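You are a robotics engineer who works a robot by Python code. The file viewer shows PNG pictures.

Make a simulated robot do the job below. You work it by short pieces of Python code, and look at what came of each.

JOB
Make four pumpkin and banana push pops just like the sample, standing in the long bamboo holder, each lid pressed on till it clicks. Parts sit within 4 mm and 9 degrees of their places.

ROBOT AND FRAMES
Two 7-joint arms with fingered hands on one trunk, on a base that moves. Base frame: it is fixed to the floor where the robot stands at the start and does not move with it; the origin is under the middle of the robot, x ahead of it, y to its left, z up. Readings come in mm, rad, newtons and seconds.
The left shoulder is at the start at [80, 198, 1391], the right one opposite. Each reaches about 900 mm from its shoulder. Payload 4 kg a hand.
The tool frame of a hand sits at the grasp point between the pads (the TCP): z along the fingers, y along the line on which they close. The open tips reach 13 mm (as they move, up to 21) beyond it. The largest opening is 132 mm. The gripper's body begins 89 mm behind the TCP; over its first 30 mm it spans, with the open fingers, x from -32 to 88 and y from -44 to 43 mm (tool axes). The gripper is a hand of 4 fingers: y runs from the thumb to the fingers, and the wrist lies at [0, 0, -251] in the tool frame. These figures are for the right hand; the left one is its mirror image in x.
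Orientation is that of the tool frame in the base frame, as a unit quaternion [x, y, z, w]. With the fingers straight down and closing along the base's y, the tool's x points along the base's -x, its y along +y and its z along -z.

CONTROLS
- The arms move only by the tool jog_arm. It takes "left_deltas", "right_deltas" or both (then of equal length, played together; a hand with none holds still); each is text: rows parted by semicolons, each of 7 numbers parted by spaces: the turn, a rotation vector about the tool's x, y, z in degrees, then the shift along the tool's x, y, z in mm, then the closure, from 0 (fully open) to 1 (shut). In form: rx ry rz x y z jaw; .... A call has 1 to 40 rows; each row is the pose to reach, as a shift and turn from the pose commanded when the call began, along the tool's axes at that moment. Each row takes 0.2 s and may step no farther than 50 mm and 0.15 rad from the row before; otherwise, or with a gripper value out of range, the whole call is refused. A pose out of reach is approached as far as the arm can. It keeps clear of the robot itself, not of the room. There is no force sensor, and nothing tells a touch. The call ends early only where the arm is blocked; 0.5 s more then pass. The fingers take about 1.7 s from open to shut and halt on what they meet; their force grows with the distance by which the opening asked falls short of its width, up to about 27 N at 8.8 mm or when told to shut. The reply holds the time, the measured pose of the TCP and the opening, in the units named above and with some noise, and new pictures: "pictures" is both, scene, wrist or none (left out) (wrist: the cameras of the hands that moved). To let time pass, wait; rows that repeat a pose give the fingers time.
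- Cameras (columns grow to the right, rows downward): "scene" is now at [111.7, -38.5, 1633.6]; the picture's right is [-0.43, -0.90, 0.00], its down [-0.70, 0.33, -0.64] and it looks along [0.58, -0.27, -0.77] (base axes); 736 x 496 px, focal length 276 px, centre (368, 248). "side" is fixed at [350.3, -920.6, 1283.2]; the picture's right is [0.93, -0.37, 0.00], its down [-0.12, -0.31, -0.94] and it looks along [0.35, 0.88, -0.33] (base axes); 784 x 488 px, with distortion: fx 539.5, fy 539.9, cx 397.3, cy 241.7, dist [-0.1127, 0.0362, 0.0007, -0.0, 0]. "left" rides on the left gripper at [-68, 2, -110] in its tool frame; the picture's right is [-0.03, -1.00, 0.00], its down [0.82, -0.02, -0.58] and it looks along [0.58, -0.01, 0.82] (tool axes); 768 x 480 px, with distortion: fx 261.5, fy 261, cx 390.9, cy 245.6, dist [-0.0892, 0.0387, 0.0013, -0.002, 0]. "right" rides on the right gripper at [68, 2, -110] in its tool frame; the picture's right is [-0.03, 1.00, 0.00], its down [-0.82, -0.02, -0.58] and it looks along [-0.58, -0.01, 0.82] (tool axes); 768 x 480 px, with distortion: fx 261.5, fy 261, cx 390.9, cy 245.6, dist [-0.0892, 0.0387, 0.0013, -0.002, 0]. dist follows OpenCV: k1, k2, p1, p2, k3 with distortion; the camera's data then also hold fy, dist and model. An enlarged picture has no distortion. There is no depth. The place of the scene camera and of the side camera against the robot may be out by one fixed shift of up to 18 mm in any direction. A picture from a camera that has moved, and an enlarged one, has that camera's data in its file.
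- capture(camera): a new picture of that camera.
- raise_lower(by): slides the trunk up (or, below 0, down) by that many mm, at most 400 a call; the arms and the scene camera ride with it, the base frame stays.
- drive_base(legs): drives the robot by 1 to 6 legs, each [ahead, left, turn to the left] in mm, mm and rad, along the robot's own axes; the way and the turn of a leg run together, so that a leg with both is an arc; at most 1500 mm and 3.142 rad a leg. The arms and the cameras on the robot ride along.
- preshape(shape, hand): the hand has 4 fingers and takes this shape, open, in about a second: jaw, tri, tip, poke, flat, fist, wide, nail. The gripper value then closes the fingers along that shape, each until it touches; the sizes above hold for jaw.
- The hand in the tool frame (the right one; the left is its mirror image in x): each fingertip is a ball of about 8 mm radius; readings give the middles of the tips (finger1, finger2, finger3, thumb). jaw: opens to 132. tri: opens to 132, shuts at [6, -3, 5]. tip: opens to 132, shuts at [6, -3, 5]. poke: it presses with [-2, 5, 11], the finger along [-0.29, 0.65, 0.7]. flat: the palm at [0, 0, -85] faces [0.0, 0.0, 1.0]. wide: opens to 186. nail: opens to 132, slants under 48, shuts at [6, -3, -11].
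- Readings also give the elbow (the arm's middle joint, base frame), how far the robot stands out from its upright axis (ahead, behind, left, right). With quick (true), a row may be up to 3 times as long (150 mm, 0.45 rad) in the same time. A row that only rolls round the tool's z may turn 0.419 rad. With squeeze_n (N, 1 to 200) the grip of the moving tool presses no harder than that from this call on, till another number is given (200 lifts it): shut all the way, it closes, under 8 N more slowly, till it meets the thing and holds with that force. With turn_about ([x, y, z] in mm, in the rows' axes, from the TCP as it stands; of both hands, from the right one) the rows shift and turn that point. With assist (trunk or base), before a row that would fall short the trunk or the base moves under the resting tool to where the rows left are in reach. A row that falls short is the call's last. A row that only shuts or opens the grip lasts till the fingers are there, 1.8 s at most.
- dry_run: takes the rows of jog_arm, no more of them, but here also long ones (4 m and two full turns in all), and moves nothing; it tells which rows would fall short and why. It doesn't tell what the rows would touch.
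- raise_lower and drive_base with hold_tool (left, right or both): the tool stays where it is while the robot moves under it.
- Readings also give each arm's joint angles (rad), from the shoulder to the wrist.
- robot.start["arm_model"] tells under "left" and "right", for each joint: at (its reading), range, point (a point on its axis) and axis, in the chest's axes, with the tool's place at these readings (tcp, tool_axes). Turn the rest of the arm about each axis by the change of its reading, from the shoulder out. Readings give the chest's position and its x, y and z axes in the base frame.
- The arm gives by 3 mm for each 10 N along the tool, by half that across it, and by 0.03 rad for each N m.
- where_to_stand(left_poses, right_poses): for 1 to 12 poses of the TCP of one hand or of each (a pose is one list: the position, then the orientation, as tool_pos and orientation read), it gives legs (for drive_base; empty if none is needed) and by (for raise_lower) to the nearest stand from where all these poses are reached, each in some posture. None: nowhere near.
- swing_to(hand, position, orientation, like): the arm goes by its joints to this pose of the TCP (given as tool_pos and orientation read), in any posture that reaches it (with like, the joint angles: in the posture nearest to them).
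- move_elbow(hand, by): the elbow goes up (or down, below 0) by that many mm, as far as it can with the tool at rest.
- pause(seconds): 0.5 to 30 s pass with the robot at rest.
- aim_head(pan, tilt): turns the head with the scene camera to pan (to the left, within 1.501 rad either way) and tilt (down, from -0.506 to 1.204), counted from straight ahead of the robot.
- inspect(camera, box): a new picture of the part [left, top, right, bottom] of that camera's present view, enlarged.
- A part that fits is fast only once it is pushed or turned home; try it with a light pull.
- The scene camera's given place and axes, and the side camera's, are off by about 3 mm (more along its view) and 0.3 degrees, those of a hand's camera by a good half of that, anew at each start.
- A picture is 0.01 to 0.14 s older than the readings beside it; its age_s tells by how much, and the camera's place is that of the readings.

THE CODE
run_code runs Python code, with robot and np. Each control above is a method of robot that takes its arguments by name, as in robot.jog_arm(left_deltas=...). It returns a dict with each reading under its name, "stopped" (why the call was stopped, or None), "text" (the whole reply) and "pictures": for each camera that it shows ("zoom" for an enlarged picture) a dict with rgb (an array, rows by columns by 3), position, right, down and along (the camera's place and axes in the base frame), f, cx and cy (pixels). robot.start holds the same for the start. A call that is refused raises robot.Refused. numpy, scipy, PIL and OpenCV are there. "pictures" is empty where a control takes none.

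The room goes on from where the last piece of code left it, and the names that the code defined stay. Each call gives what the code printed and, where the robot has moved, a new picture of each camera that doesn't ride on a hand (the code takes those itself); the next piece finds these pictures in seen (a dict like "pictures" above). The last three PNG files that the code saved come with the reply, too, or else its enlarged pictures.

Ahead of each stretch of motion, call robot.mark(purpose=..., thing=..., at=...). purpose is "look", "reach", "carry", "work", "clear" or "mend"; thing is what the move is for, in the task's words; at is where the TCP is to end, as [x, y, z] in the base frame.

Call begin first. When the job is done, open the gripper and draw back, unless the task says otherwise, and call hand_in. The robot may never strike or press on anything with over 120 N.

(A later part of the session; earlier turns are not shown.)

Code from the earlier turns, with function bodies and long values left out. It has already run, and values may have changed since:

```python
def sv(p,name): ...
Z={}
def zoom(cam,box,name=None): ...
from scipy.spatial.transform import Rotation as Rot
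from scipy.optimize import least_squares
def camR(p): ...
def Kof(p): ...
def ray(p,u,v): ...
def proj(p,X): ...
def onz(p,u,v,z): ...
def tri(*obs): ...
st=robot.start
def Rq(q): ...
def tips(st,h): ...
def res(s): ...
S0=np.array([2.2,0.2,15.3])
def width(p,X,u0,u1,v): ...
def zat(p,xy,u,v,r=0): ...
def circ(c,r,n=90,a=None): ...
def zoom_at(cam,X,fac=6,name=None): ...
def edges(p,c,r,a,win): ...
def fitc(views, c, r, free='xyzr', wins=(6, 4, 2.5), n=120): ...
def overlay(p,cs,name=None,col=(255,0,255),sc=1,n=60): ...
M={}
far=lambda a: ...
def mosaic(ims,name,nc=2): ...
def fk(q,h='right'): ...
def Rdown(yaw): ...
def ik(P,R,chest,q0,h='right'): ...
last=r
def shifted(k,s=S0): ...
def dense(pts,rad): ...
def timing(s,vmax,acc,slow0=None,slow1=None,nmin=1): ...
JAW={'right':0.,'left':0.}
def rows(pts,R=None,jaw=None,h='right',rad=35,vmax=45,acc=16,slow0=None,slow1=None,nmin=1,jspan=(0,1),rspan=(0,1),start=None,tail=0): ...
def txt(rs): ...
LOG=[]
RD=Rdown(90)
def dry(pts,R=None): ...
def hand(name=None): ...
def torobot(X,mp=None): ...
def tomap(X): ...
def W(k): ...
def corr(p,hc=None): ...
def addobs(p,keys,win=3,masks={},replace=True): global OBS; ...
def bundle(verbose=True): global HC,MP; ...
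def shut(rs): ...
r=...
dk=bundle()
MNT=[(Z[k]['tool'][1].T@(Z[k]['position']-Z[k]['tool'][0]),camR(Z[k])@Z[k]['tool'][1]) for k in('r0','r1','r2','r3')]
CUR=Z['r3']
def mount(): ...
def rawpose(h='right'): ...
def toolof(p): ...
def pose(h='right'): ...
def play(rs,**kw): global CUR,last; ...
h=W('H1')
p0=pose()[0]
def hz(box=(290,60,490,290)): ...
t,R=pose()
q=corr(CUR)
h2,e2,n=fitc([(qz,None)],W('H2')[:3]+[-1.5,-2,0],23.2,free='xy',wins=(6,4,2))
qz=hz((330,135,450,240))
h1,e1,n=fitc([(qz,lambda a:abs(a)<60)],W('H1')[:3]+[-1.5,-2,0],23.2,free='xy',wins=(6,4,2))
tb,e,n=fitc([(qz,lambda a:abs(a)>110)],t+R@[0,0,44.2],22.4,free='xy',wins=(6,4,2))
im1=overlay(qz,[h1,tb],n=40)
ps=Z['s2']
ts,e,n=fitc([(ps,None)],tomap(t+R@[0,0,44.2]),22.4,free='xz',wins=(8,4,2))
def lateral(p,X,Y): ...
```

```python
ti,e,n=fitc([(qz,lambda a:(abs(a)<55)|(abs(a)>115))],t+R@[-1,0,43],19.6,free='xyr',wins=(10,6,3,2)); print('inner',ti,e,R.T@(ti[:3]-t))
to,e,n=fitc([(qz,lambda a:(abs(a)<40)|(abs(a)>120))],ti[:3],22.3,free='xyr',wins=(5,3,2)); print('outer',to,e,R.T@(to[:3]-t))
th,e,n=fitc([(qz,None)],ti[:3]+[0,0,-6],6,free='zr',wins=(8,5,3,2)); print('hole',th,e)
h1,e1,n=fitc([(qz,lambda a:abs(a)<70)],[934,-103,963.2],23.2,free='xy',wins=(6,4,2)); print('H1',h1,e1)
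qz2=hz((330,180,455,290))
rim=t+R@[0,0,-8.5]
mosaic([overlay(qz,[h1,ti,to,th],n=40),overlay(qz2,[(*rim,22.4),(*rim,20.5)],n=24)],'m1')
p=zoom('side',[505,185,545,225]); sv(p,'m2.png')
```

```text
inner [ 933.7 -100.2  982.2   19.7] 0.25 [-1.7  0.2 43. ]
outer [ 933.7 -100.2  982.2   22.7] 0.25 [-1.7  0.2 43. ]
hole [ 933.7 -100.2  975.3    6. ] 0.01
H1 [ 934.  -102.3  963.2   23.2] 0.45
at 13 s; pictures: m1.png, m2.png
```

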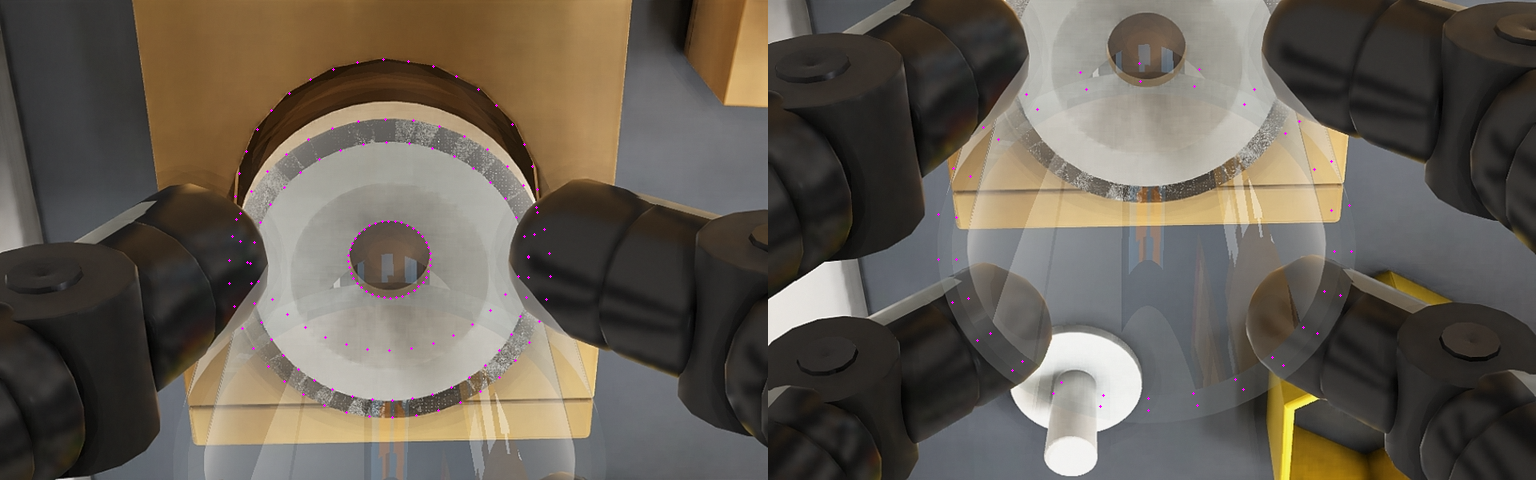

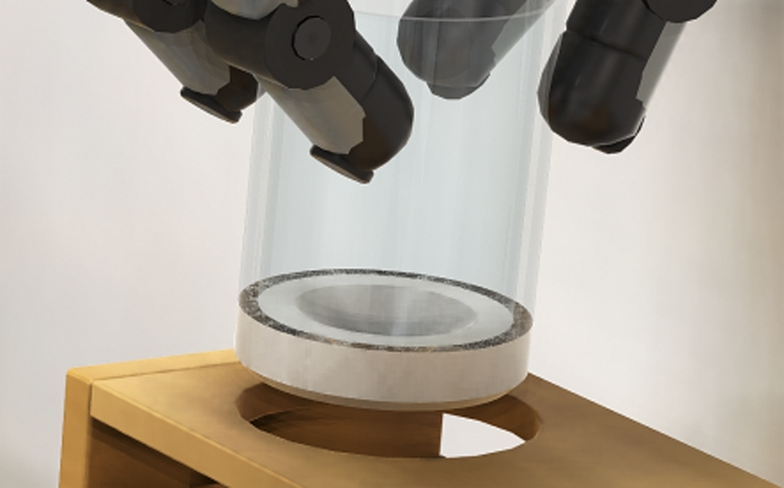

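```python
def onx(p,u,v,x):
    o,d=ray(p,u,v); return o+d*(x-o[0])/d[0]
A=onz(ps,237,297,982.7); print(A,onx(ps,232,356,A[0]),onx(ps,231,374,A[0]),onx(ps,235,315,A[0]))
a,e,n=fitc([(zoom_at('side',(842.4,-419.8,1015),name='samp'),None),(Z['h_samp'],None)],(842.4,-419.8,1029.3),20.5,free='xyzr'); print('sample lid',a,e); SAMPLE=a
```

```text
[905.7 -66.8 982.7] [905.7 -66.2 962.2] [905.7 -66.3 956. ] [905.7 -66.3 976.4]
sample lid [ 842.4 -419.9 1029.1   20.6] 0.53
at 13 s; pictures: samp.png
```

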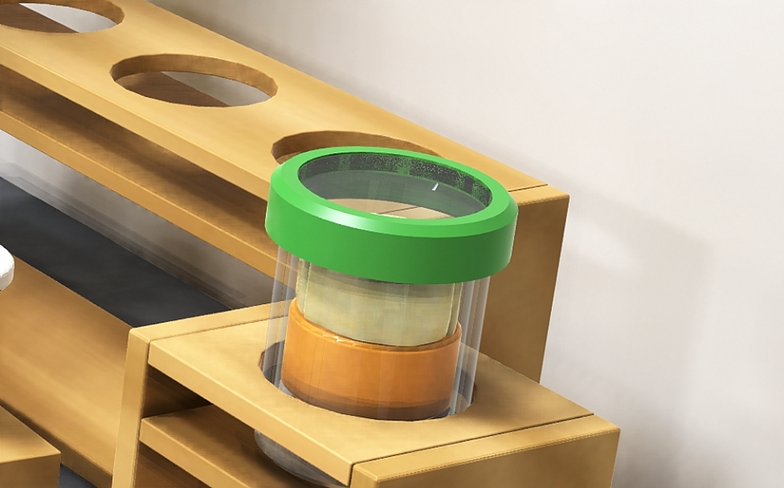

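```python
t,R=pose(); c=t+[0.3,-2.3,0]
robot.mark(purpose='carry',thing='the first tube into the long bamboo holder',at=[float(c[0]),float(c[1]),float(c[2]-27)])
play(rows([c+[0,0,-2],c+[0,0,-27.2]],R=RD,rad=3,vmax=7,acc=4,slow0=(5,2.5),rspan=(0,.3)))
p=zoom('side',[500,185,550,240]); sv(p,'m2.png')
qz=hz((330,135,455,290)); t,R=pose(); overlay(qz,[(*(t+R@[-1.7,.2,43]),19.7)],'m1')
```

```text
t 14.9 n 7 pos [ 934.5 -104.3  997.8] raw [ 935.1 -103.2  997.3] tilt [-0.14, 0.09, 0.3] open 25.6 q6 2.222
at 15 s; pictures: scene, side, m2.png, m1.png
```

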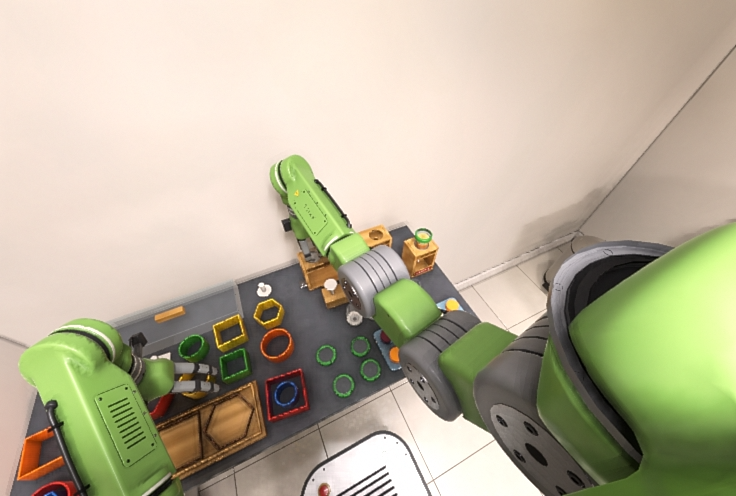

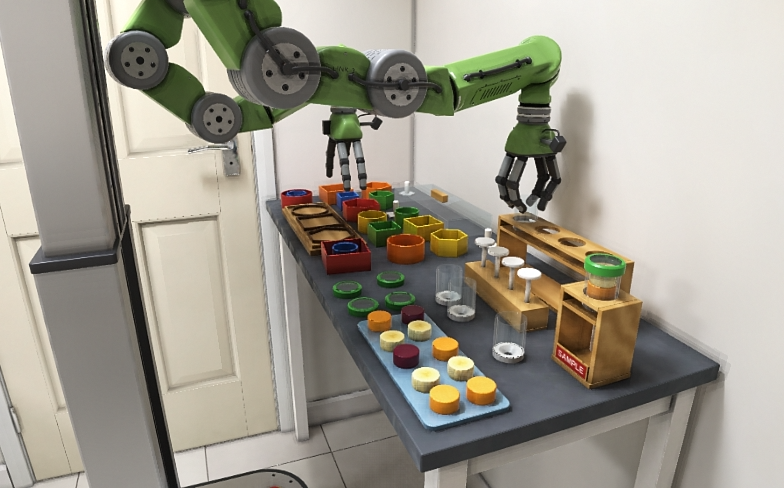

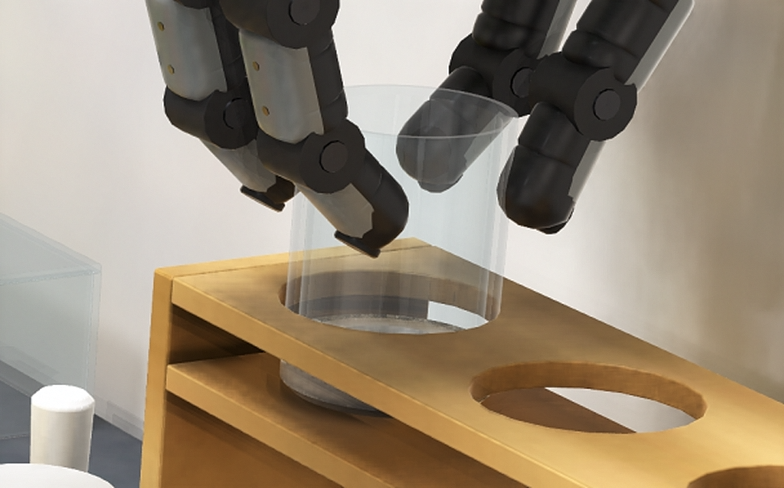

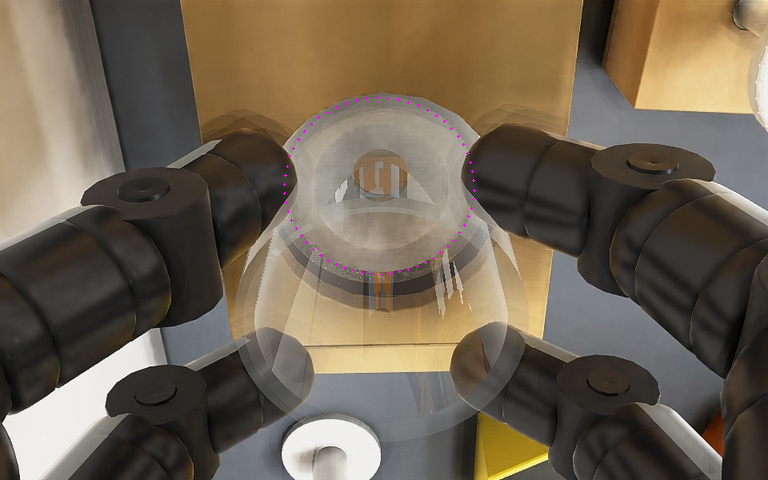

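```python
for uv in [(146,241),(353,368),(374,378),(599,333)]: print(torobot(onz(Z['s_samp'],*uv,981.8)))
HOLE={1:pose()[0].copy()}; print(W('T2'))
def release(j): play([[0,0,0,0,0,0,j]])
t=pose()[0]; g=W('T2')[:3]
robot.mark(purpose='clear',thing='the first tube',at=[float(t[0]),float(t[1]),1030])
release(0.63)
robot.mark(purpose='reach',thing='the second tube',at=[float(g[0]),float(g[1]),902])
t=pose()[0]
play(rows([[t[0],t[1],1050],[g[0],g[1],1030],[g[0],g[1],940]],R=RD,rad=[28,60],slow0=(12,12)))
def fit_tube(c,z=858.7):
    q=corr(CUR); u,v=proj(q,[c[0],c[1],z])[0]; qz=hz((int(u-64),int(v-40),int(u+64),int(v+40)))
    a,e,n=fitc([(qz,None)],(c[0],c[1],z),19.5,free='xy',wins=(12,6,3,2)); b,e2,n=fitc([(qz,None)],(a[0],a[1],z-7),6,free='xy',wins=(8,4,2))
    print('ring',a,e,'hole',b,e2); return a,b,qz
a,b,qz=fit_tube(g,860.2); im=overlay(qz,[a,b],n=30)
p=zoom_at('side',M['H1'][:3]+[0,0,15]); mosaic([im,overlay(p,[(*M['H1'][:2],1025,22.5)],n=24)],'m1')
```

```text
[ 806.8 -380.1  964.9]
[ 805.7 -457.5  965.2]
[ 806.7 -463.3  965.2]
[ 873.6 -464.3  965.3]
[ 750.7 -154.8  859.3   22.5]
t 16.2 n 1 pos [ 935.4 -102.8  997.7] raw [ 934.7 -103.   997.7] tilt [0.06, -0.05, 0.16] open 49.2 q6 2.22 
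t 18.7 n 10 pos [ 749.2 -153.9  938. ] raw [ 749.8 -153.5  938.4] tilt [-0.04, -0.01, -0.2] open 49.1 q6 2.363 
ring [ 749.  -154.2  860.2   19.5] 0.65 hole [ 749.1 -154.1  853.2    6. ] 0.25
at 19 s; pictures: scene, side, m1.png
```

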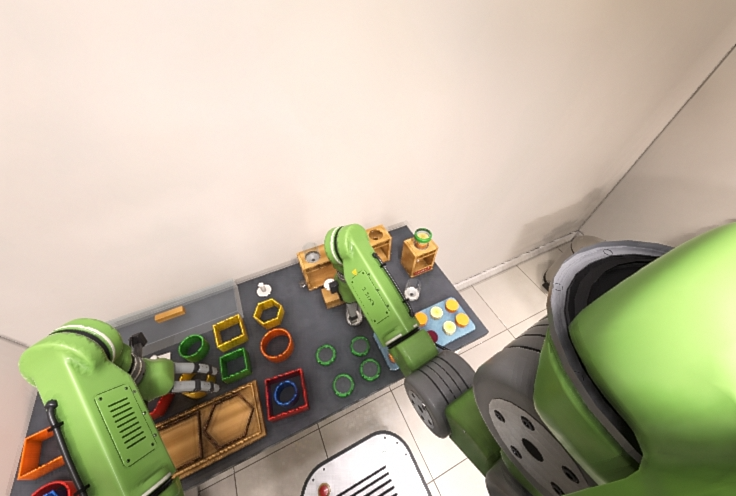

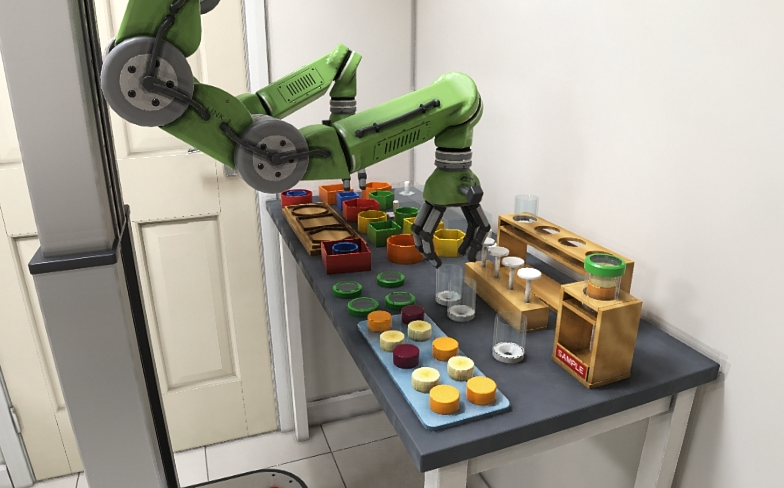

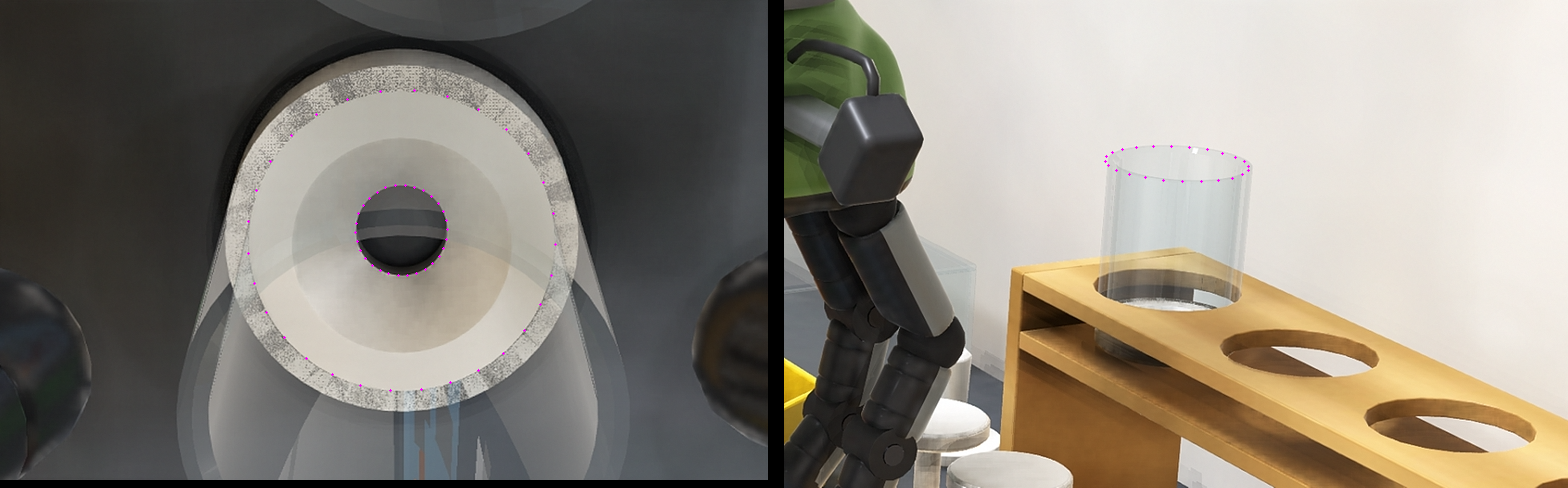

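```python
t1,R1=toolof(CUR); t2,R2=rawpose()
CMD=[(t1+t2)/2,Rot.from_matrix([R1,R2]).mean().as_matrix()]
HIST=[[CMD[0].copy(),CMD[1].copy(),CMD[0].copy(),CMD[1].copy()]]
def pose(h='right'): return (CMD[0].copy(),CMD[1].copy()) if h=='right' else rawpose(h)
def refit():
    c=CMD[0].copy(); w=0.93**np.arange(len(HIST))[::-1]
    def f(x):
        Q=Rot.from_rotvec(x[3:]/1000).as_matrix()
        return np.concatenate([np.sqrt(wi)*np.r_[(c+Q@(a-c)+x[:3]-m)/0.7,Rot.from_matrix(Q@A@Mm.T).as_rotvec()*1000/2.5] for wi,(a,A,m,Mm) in zip(w,HIST)])
    x=least_squares(f,np.zeros(6)).x; Q=Rot.from_rotvec(x[3:]/1000).as_matrix()
    for h in HIST: h[0]=c+Q@(h[0]-c)+x[:3]; h[1]=Q@h[1]
    CMD[0],CMD[1]=HIST[-1][0].copy(),HIST[-1][1].copy()
def play(rs,fit=True,**kw):
    global last,CUR
    last=robot.jog_arm(right_deltas=txt(rs),**kw); JAW['right']=rs[-1][6]; LOG.append({k:v for k,v in last.items() if k not in('pictures','text')})
    d=np.round(rs[-1],3); CMD[0]=CMD[0]+CMD[1]@d[3:6]; CMD[1]=CMD[1]@Rot.from_rotvec(d[:3],degrees=True).as_matrix()
    CUR=robot.capture(camera='right')['pictures']['right']; t,R=rawpose(); MNT.append((R.T@(CUR['position']-t),camR(CUR)@R))
    t1,R1=toolof(CUR); Rm=Rot.from_matrix([R1,R]).mean().as_matrix()
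    if fit and not last['stopped']: HIST.append([CMD[0].copy(),CMD[1].copy(),(t+t1)/2,Rm]); refit()
    p,Rc=pose(); e=Rot.from_matrix(Rm@RD.T).as_rotvec(degrees=True)
    print('t',last['time_s'],'n',len(rs),'cmd',p,'cam-',t1-p,'raw-',t-p,'tilt',np.round(e,2).tolist(),'open',last['right_opening'],'q6',last['right_joint angles'][5],'STOP '+str(last['stopped']) if last['stopped'] else '')
def fix(p):
    t,R=pose(); mt,C=mount(); q=dict(p); q['position']=t+R@mt; q['right'],q['down'],q['along']=C@R.T
    return corr(q)
def hz(box): 
    p=zoom('right',[int(b) for b in box]); 
    assert np.allclose(p['along'],CUR['along'],atol=2e-3),(p['along'],CUR['along'])
    return fix(p)
def hzat(X,w=64):
    u,v=proj(fix(CUR),X[:3])[0]; h=w*0.625; u=np.clip(u,w,768-w); v=np.clip(v,h,480-h); return hz((u-w,v-h,u+w,v+h))
def fit_tube(c,z,mask=None,show=True):
    qz=hzat([c[0],c[1],z])
    a,e,n=fitc([(qz,mask)],(c[0],c[1],z),19.5,free='xy',wins=(14,6,3,2)); b,e2,n=fitc([(qz,None)],(a[0],a[1],z-7),6,free='xy',wins=(8,4,2))
    t,R=pose(); print('ring',a,e,'hole',b,e2,'in tool',R.T@(a[:3]-t)); return a,b,qz
a,b,qz=fit_tube([749,-154.2],860.2)
g=np.array([a[0],a[1]-1,902.5])
robot.mark(purpose='reach',thing='the second tube',at=g.tolist())
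play(shut(rows([g],R=RD,jaw=0.66,vmax=18,acc=10))); print(last['right_fingertips'])
a,b,qz=fit_tube(a,860.2,lambda a:(abs(a)<55)|(abs(a)>115)); overlay(qz,[a,b],'m1',n=30)
```

```text
ring [ 749.2 -153.9  860.2   19.5] 0.71 hole [ 749.2 -153.8  853.2    6. ] 0.25 in tool [ 0.2  0.2 78. ]
t 21.3 n 5 cmd [ 750.5 -155.   902.4] cam- [ 0.5 -0.  -0.7] raw- [ 1.9 -0.1  0.5] tilt [-0.07, 0.09, 0.19] open 28.2 q6 2.238 
[[17.0, 20.1, 3.9], [-18.0, 20.1, 5.8], [-18.5, -20.9, 4.0], [18.3, -20.6, 5.4]]
ring [ 750.6 -153.4  860.2   19.5] 0.26 hole [ 750.6 -153.4  853.2    6. ] 0.01 in tool [-1.6 -0.1 42.2]
at 21 s; pictures: scene, side, m1.png
```

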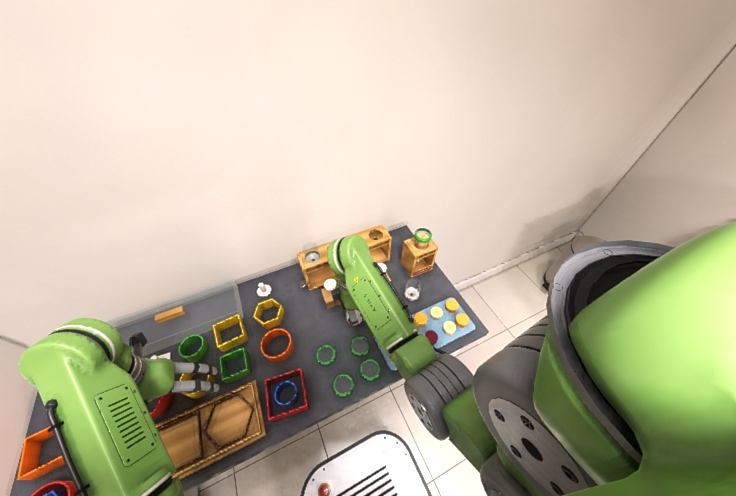

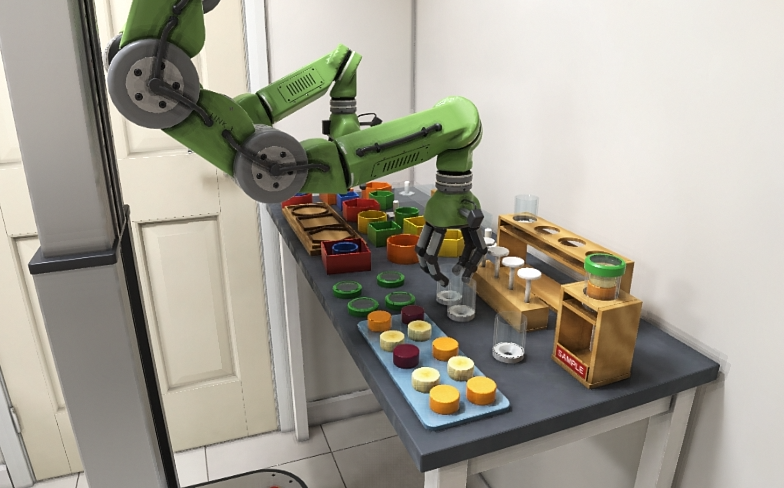

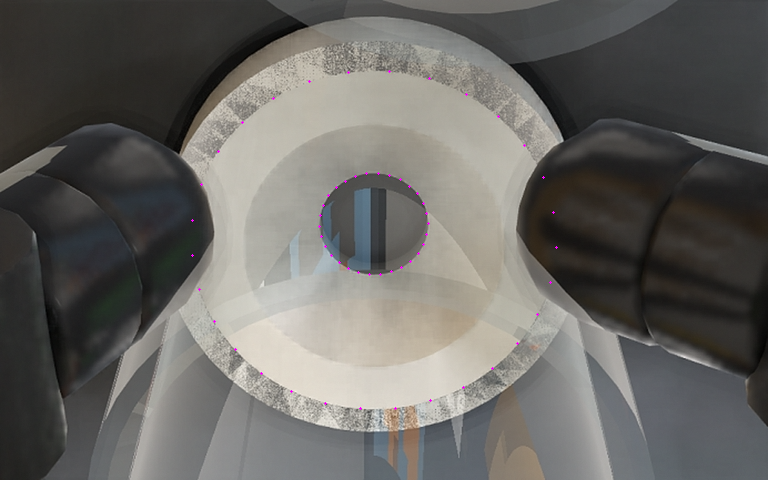

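```python
HXY={1:np.array([934.6,-103.8]),2:np.array([934.7,-173.9]),3:np.array([934.9,-244.0]),4:np.array([935.2,-314.1])}
def lateral(p,X,Y):
    d=np.array(Y[:2])-p['position'][:2]; d/=np.linalg.norm(d); n=np.array([d[1],-d[0]]); return n,float((np.array(X[:2])-Y[:2])@n)
def carry_tube(i,name):
    h=HXY[i]; p0=pose()[0]
    robot.mark(purpose='carry',thing=name+' into the long bamboo holder',at=[float(h[0]),float(h[1]),998])
    play(rows([[p0[0],p0[1],1045],[h[0],h[1],1052],[h[0],h[1],1023.5]],R=RD,rad=[70,27],slow1=(8,8)))
def check_tube(i):
    t,R=pose(); H=M['H%d'%i]; ps=zoom_at('side',H[:3]+[0,0,25])
    ts,e,n=fitc([(ps,None)],np.r_[H[:2],H[2]+16.5],22.5,free='xz',wins=(9,5,2)); nn,lat=lateral(ps,ts,H)
    hs,e2,n=fitc([(ps,lambda a:abs(a)<100)],H[:3],23.2,free='xz',wins=(3,2)) if i<4 else (H,0,0)
    dz=ts[2]-H[2]; print('side: ring above top',round(dz,1),'lat',round(lat,2),e,'hole refit',hs-H)
    qz=hzat(t+R@[0,0,50],70); c=t+R@[-1.6,0,42.2]
    a,e,n=fitc([(qz,lambda a:(abs(a)<55)|(abs(a)>115))],c,19.5,free='xy',wins=(10,5,3,2)); print('ring in tool',R.T@(a[:3]-t),e)
    hh,e,n=fitc([(qz,lambda a:abs(a)<65)],[a[0],a[1],a[2]-dz],23.2,free='xy',wins=(14,6,3,2)); d=hh[:2]-a[:2]; print('hole-ring (hand)',d,e,'side-based dy',round((-lat-nn[0]*d[0])/nn[1],2))
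    mosaic([overlay(qz,[a,hh],n=36),overlay(ps,[ts,H],n=30)],'m1'); return d,(-lat-nn[0]*d[0])/nn[1],dz
carry_tube(2,'the second tube'); d,dy,dz=check_tube(2)
```

```text
t 23.8 n 11 cmd [ 934.4 -173.9 1024.4] cam- [-0.1 -0.3  1.3] raw- [-0.7 -0.2  1.2] tilt [0.06, 0.05, 0.18] open 28.1 q6 2.328 
side: ring above top 18.3 lat 0.86 0.29 hole refit [-0.3  0.  -0.4 -0. ]
ring in tool [-1.5 -0.3 42.2] 0.24
hole-ring (hand) [0.1 1.1] 0.54 side-based dy 1.47
at 24 s; pictures: scene, side, m1.png
```

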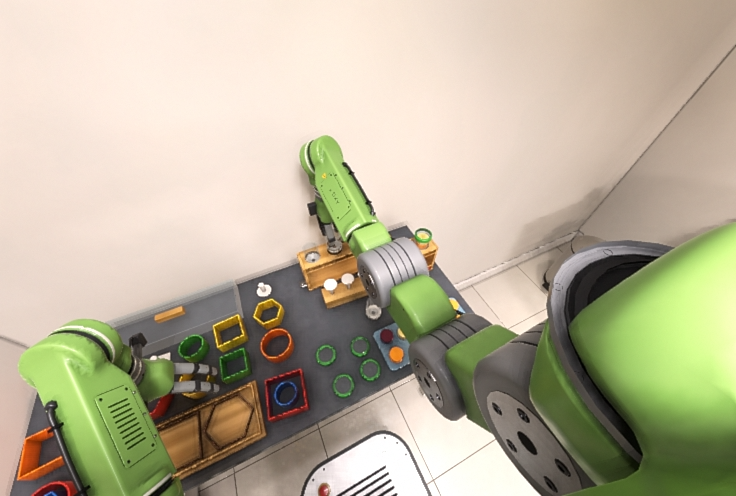

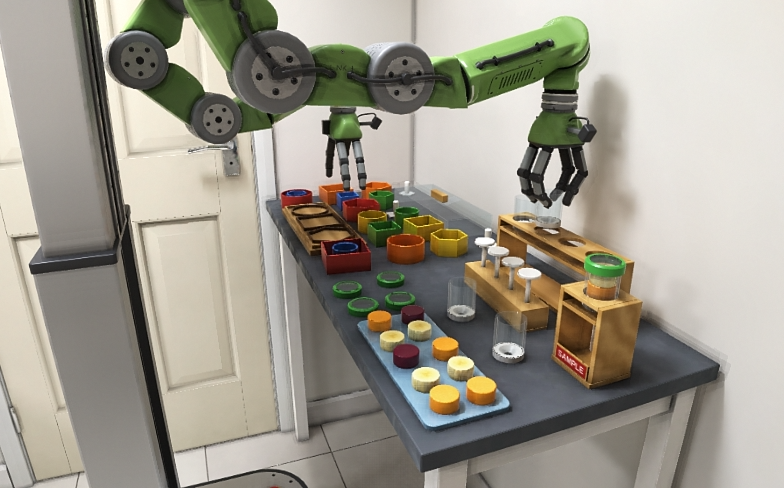

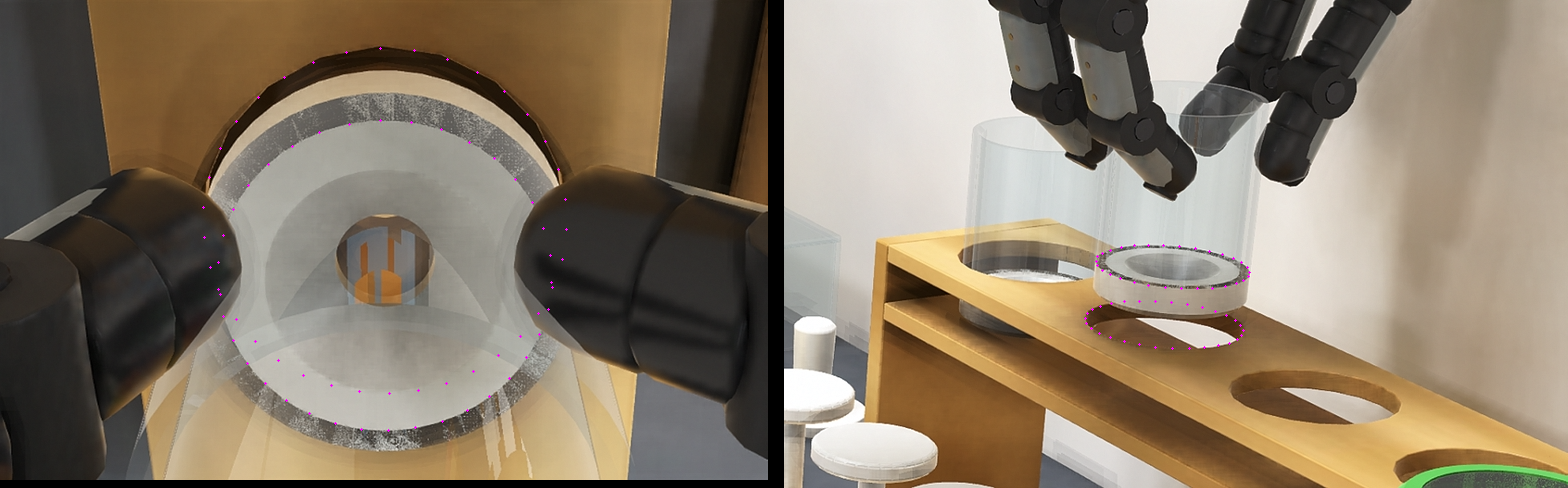

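```python
def seat_tube(i,name,d,dy,dz):
    t,R=pose(); c=t+[d[0],(d[1]+dy)/2,0]; D=dz-10.5+20-0.2
    robot.mark(purpose='carry',thing=name+' into the long bamboo holder',at=[float(c[0]),float(c[1]),float(c[2]-D)])
    play(rows([c+[0,0,-2.5],c+[0,0,-D]],R=RD,rad=3,vmax=8,acc=4,slow0=(5,3),rspan=(0,.3)))
    t,R=pose(); HOLE[i]=t.copy(); qz=hzat(t+R@[0,0,42],70)
    b,e,n=fitc([(qz,None)],t+R@[-1.6,0,49.2],6,free='xy',wins=(10,5,2)); off=R.T@(b[:3]-t); print('floor hole in tool',off,e)
    mosaic([overlay(qz,[b],n=20),zoom_at('side',M['H%d'%i][:3]+[0,0,15])['rgb']],'m1'); return off
off=seat_tube(2,'the second tube',d,dy,dz)
```

```text
t 25.5 n 6 cmd [ 933.9 -172.4  997.4] cam- [-0.9 -0.1  1.4] raw- [-1.7  0.9  1.2] tilt [-0.04, -0.1, 0.14] open 27.3 q6 2.243 
floor hole in tool [-1.6 -0.7 49.2] 0.95
at 25 s; pictures: scene, side, m1.png
```

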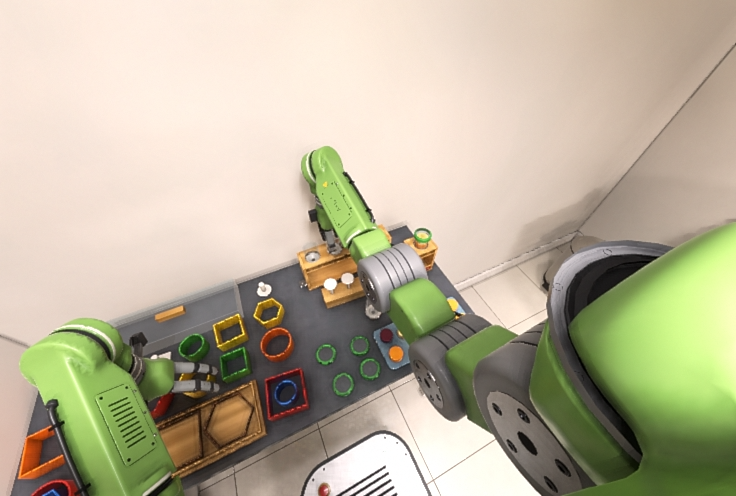

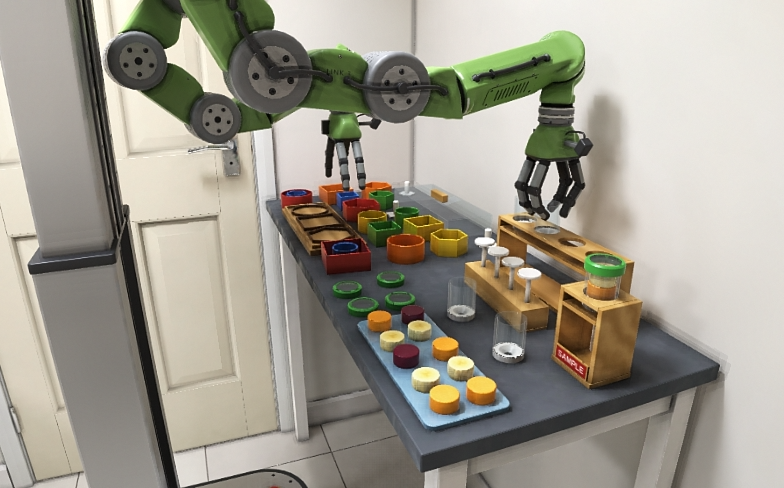

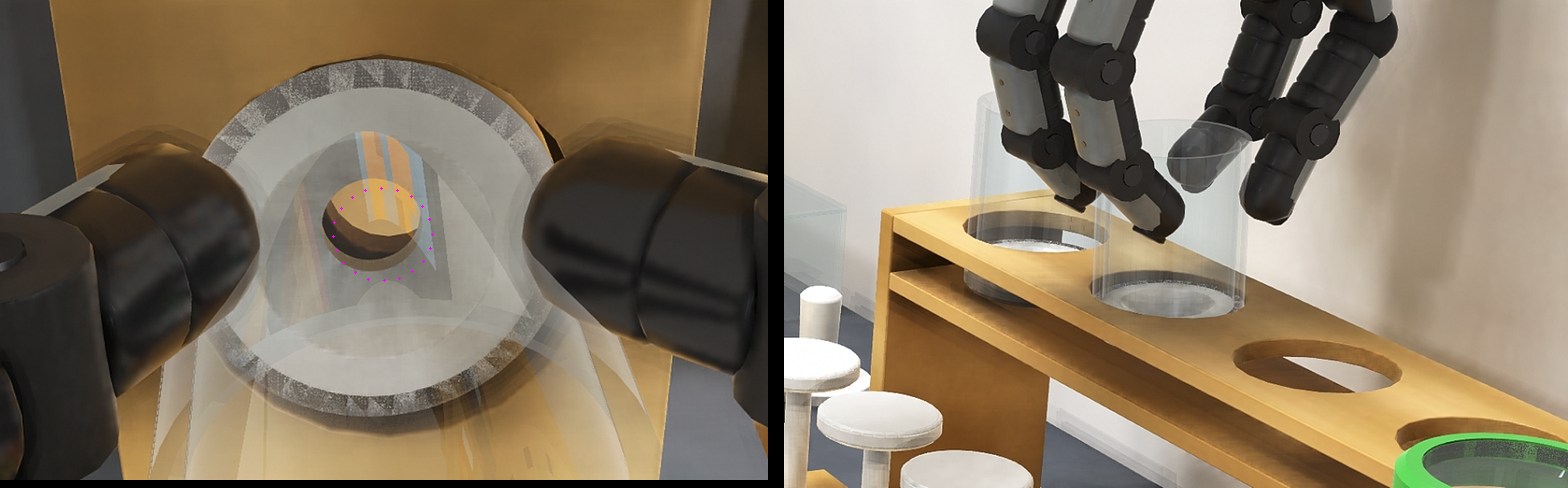

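```python
p=zoom('side',[510,185,580,245]); H=M['H2']; H1=M['H1']
overlay(p,[(*H[:2],H[2]+42.3,22.5),(*H[:2],H[2]-9.5,22.5),(*H[:2],H[2]-20,21),(*H1[:2],H1[2]+42.3,22.5),(*H1[:2],H1[2]-9.5,22.5),(*H1[:2],H1[2]-20,21)],'m1',n=30,sc=2)
t,R=pose(); qz=hz((325,135,455,290)); overlay(qz,[(*(t+R@[-1.6,0,42.2]),19.5),(*(t+R@[-1.6,0,-9.8]),22.5)],'m2',n=30,sc=2); print(last['right_fingertips'])
```

```text
[[17.0, 20.1, 3.9], [-18.0, 20.1, 5.8], [-18.5, -20.9, 4.0], [18.7, -18.6, 4.1]]
at 25 s; pictures: m1.png, m2.png
```

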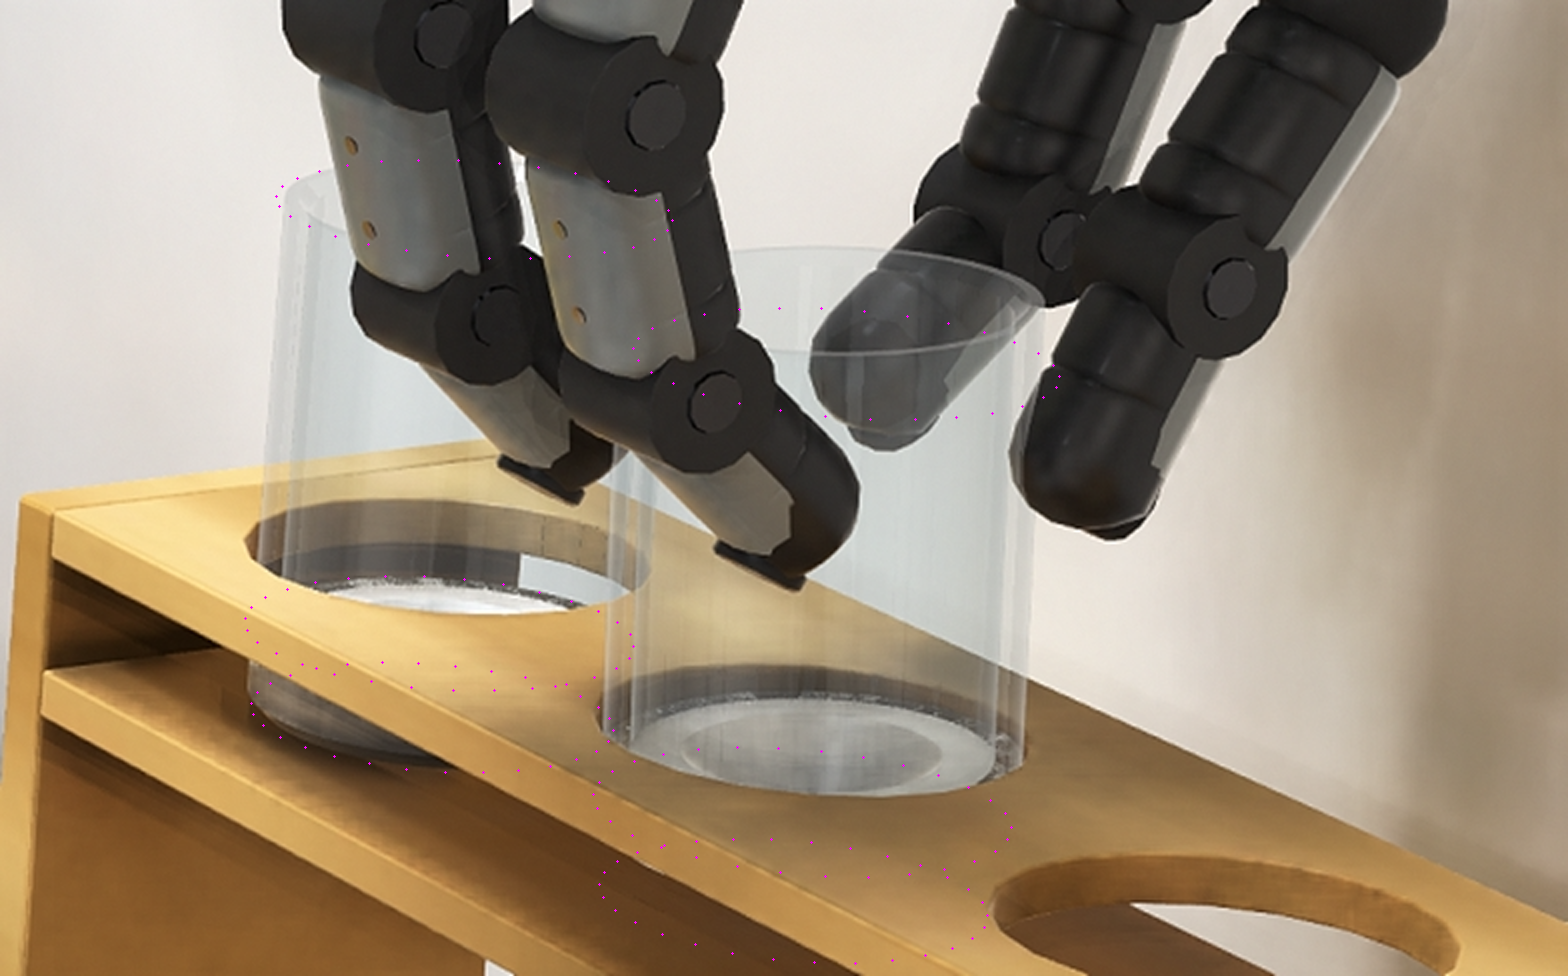

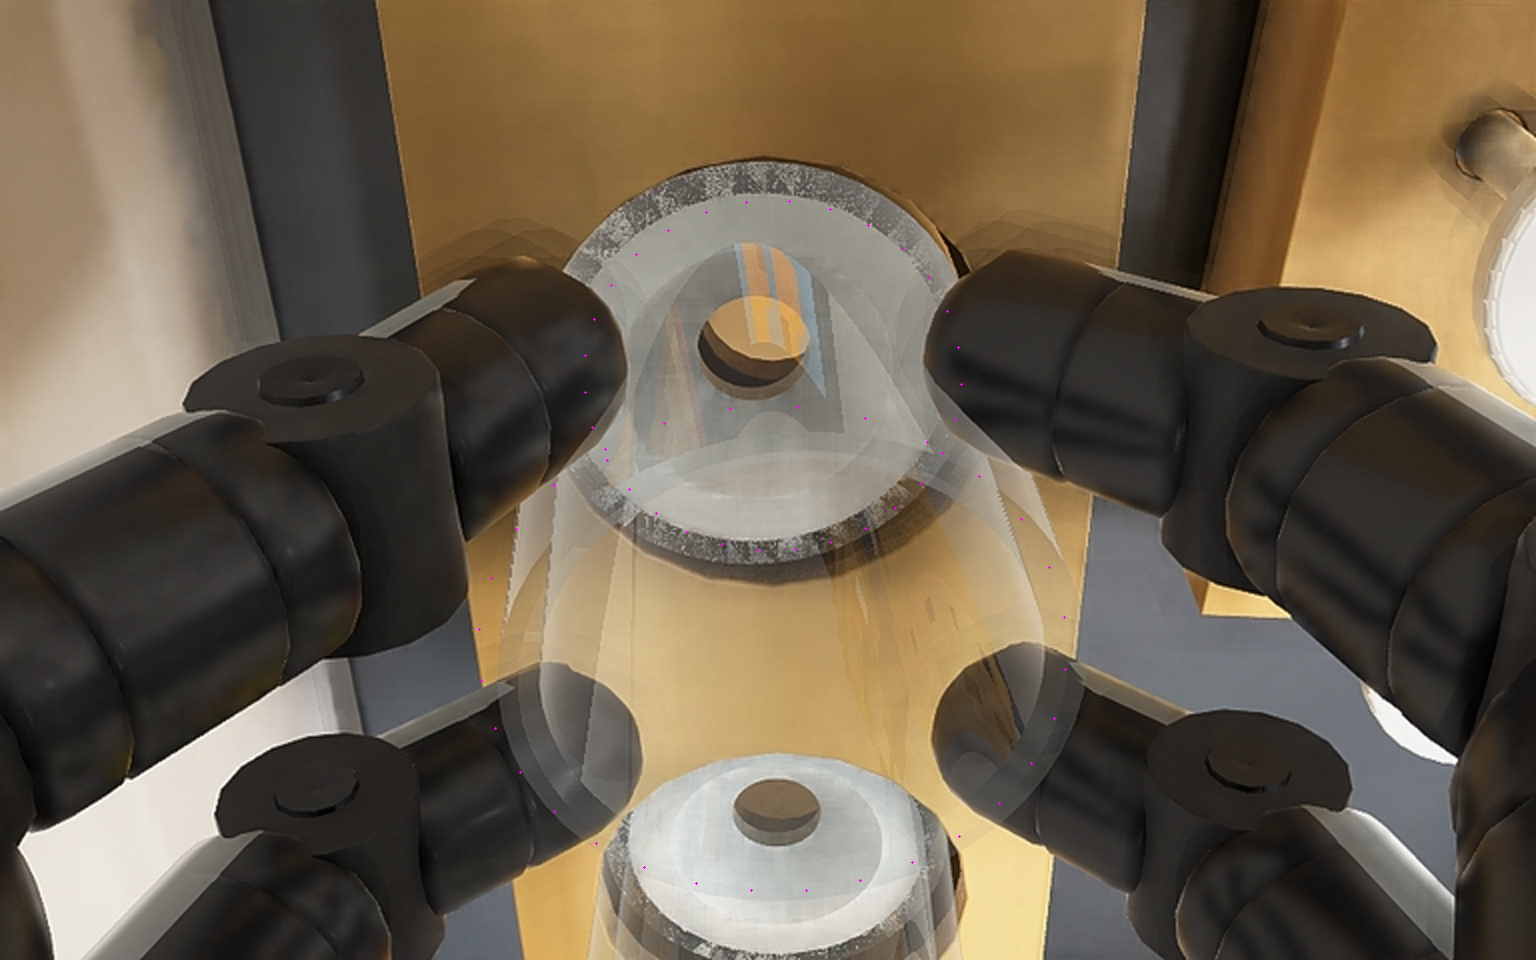

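```python
a,e,n=fitc([(qz,lambda a:(abs(a)<50)|(abs(a)>125))],t+R@[1,-1.5,37],19.5,free='xy',wins=(10,5,3,2)); print('ring',R.T@(a[:3]-t),e)
b,e,n=fitc([(qz,lambda a:(abs(a)>60))],t+R@[-1.6,0,-15],22.5,free='xy',wins=(10,5,3,2)); print('rim',R.T@(b[:3]-t),e)
hh,e,n=fitc([(qz,lambda a:(abs(a)<50)|(abs(a)>140))],a[:3]+[0,0,3.2],23.2,free='xy',wins=(4,3,2)); print('hole',R.T@(hh[:3]-t),e)
overlay(qz,[a,b,hh],'m2',n=40,sc=2)
rs_,e,n=fitc([(p,lambda a:a>0)],(*H[:2],H[2]+48.8),22.5,free='xz',wins=(10,5,3)); print(rs_-H,e,lateral(p,rs_,H))
print([ (l['chest position'],l['right_joint angles']) for l in LOG[-3:]])
```

```text
ring [ 0.9 -1.  37. ] 0.48
rim [ -1.1   0.1 -15. ] 0.76
hole [ 1.  -0.9 33.8] 0.54
[ 0.7  0.  49.6 -0.7] 1.01 (array([ 0.8, -0.6]), 0.572423097093372)
[([297.6, 0.7, 1392.0], [-0.105, -0.379, 1.04, 1.126, 2.342, 2.238, -0.695]), ([298.2, 1.2, 1392.1], [-0.035, 0.496, 0.794, 0.55, 2.283, 2.328, -0.824]), ([296.7, 2.6, 1390.5], [-0.037, 0.494, 0.717, 0.581, 2.337, 2.243, -0.766])]
at 25 s; pictures: m2.png
```

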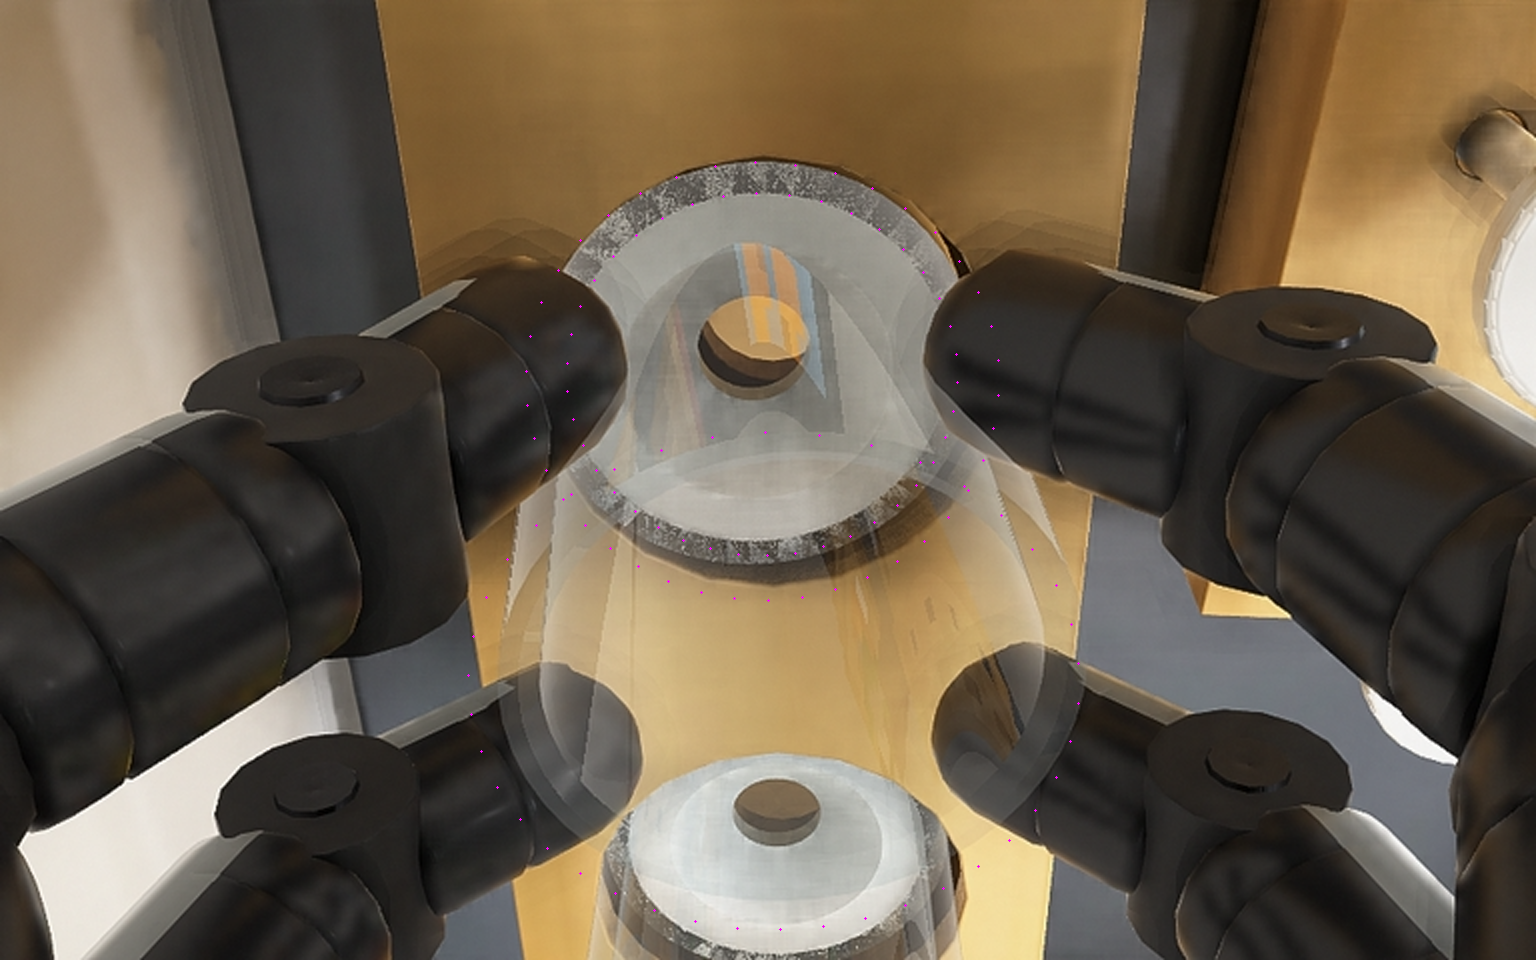

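```python
a,e,n=fitc([(qz,lambda a:(abs(a)<50)|(abs(a)>125))],t+R@[-0.5,-1.5,42.5],19.5,free='xyz',wins=(6,4,3,2)); print('ring',R.T@(a[:3]-t),e)
b,e,n=fitc([(qz,lambda a:(abs(a)>60))],t+R@[-2.5,0,-9],22.5,free='xyz',wins=(10,5,3,2)); print('rim',R.T@(b[:3]-t),e)
hh,e,n=fitc([(qz,lambda a:(abs(a)>150))],a[:3]+[0,0,3.2],23.2,free='xy',wins=(4,3,2)); print('hole',R.T@(hh[:3]-t),e)
overlay(qz,[a,b,hh],'m2',n=40,sc=2)
q3=hzat(W('H3'),90); h3,e,n=fitc([(q3,None)],(934.7,-243,963),23.2,free='xyz',wins=(14,8,4,2)); print('H3',h3,R.T@(h3[:3]-t),e)
overlay(q3,[h3],'m1',n=40)
```

```text
ring [-1.2 -1.9 43.7] 0.55
rim [  0.3   0.8 -13. ] 0.48
hole [-1.2 -0.2 40.5] 0.22
H3 [ 934.2 -242.8  956.9   23.2] [70.4 -0.2 40.5] 0.84
at 25 s; pictures: m2.png, m1.png
```

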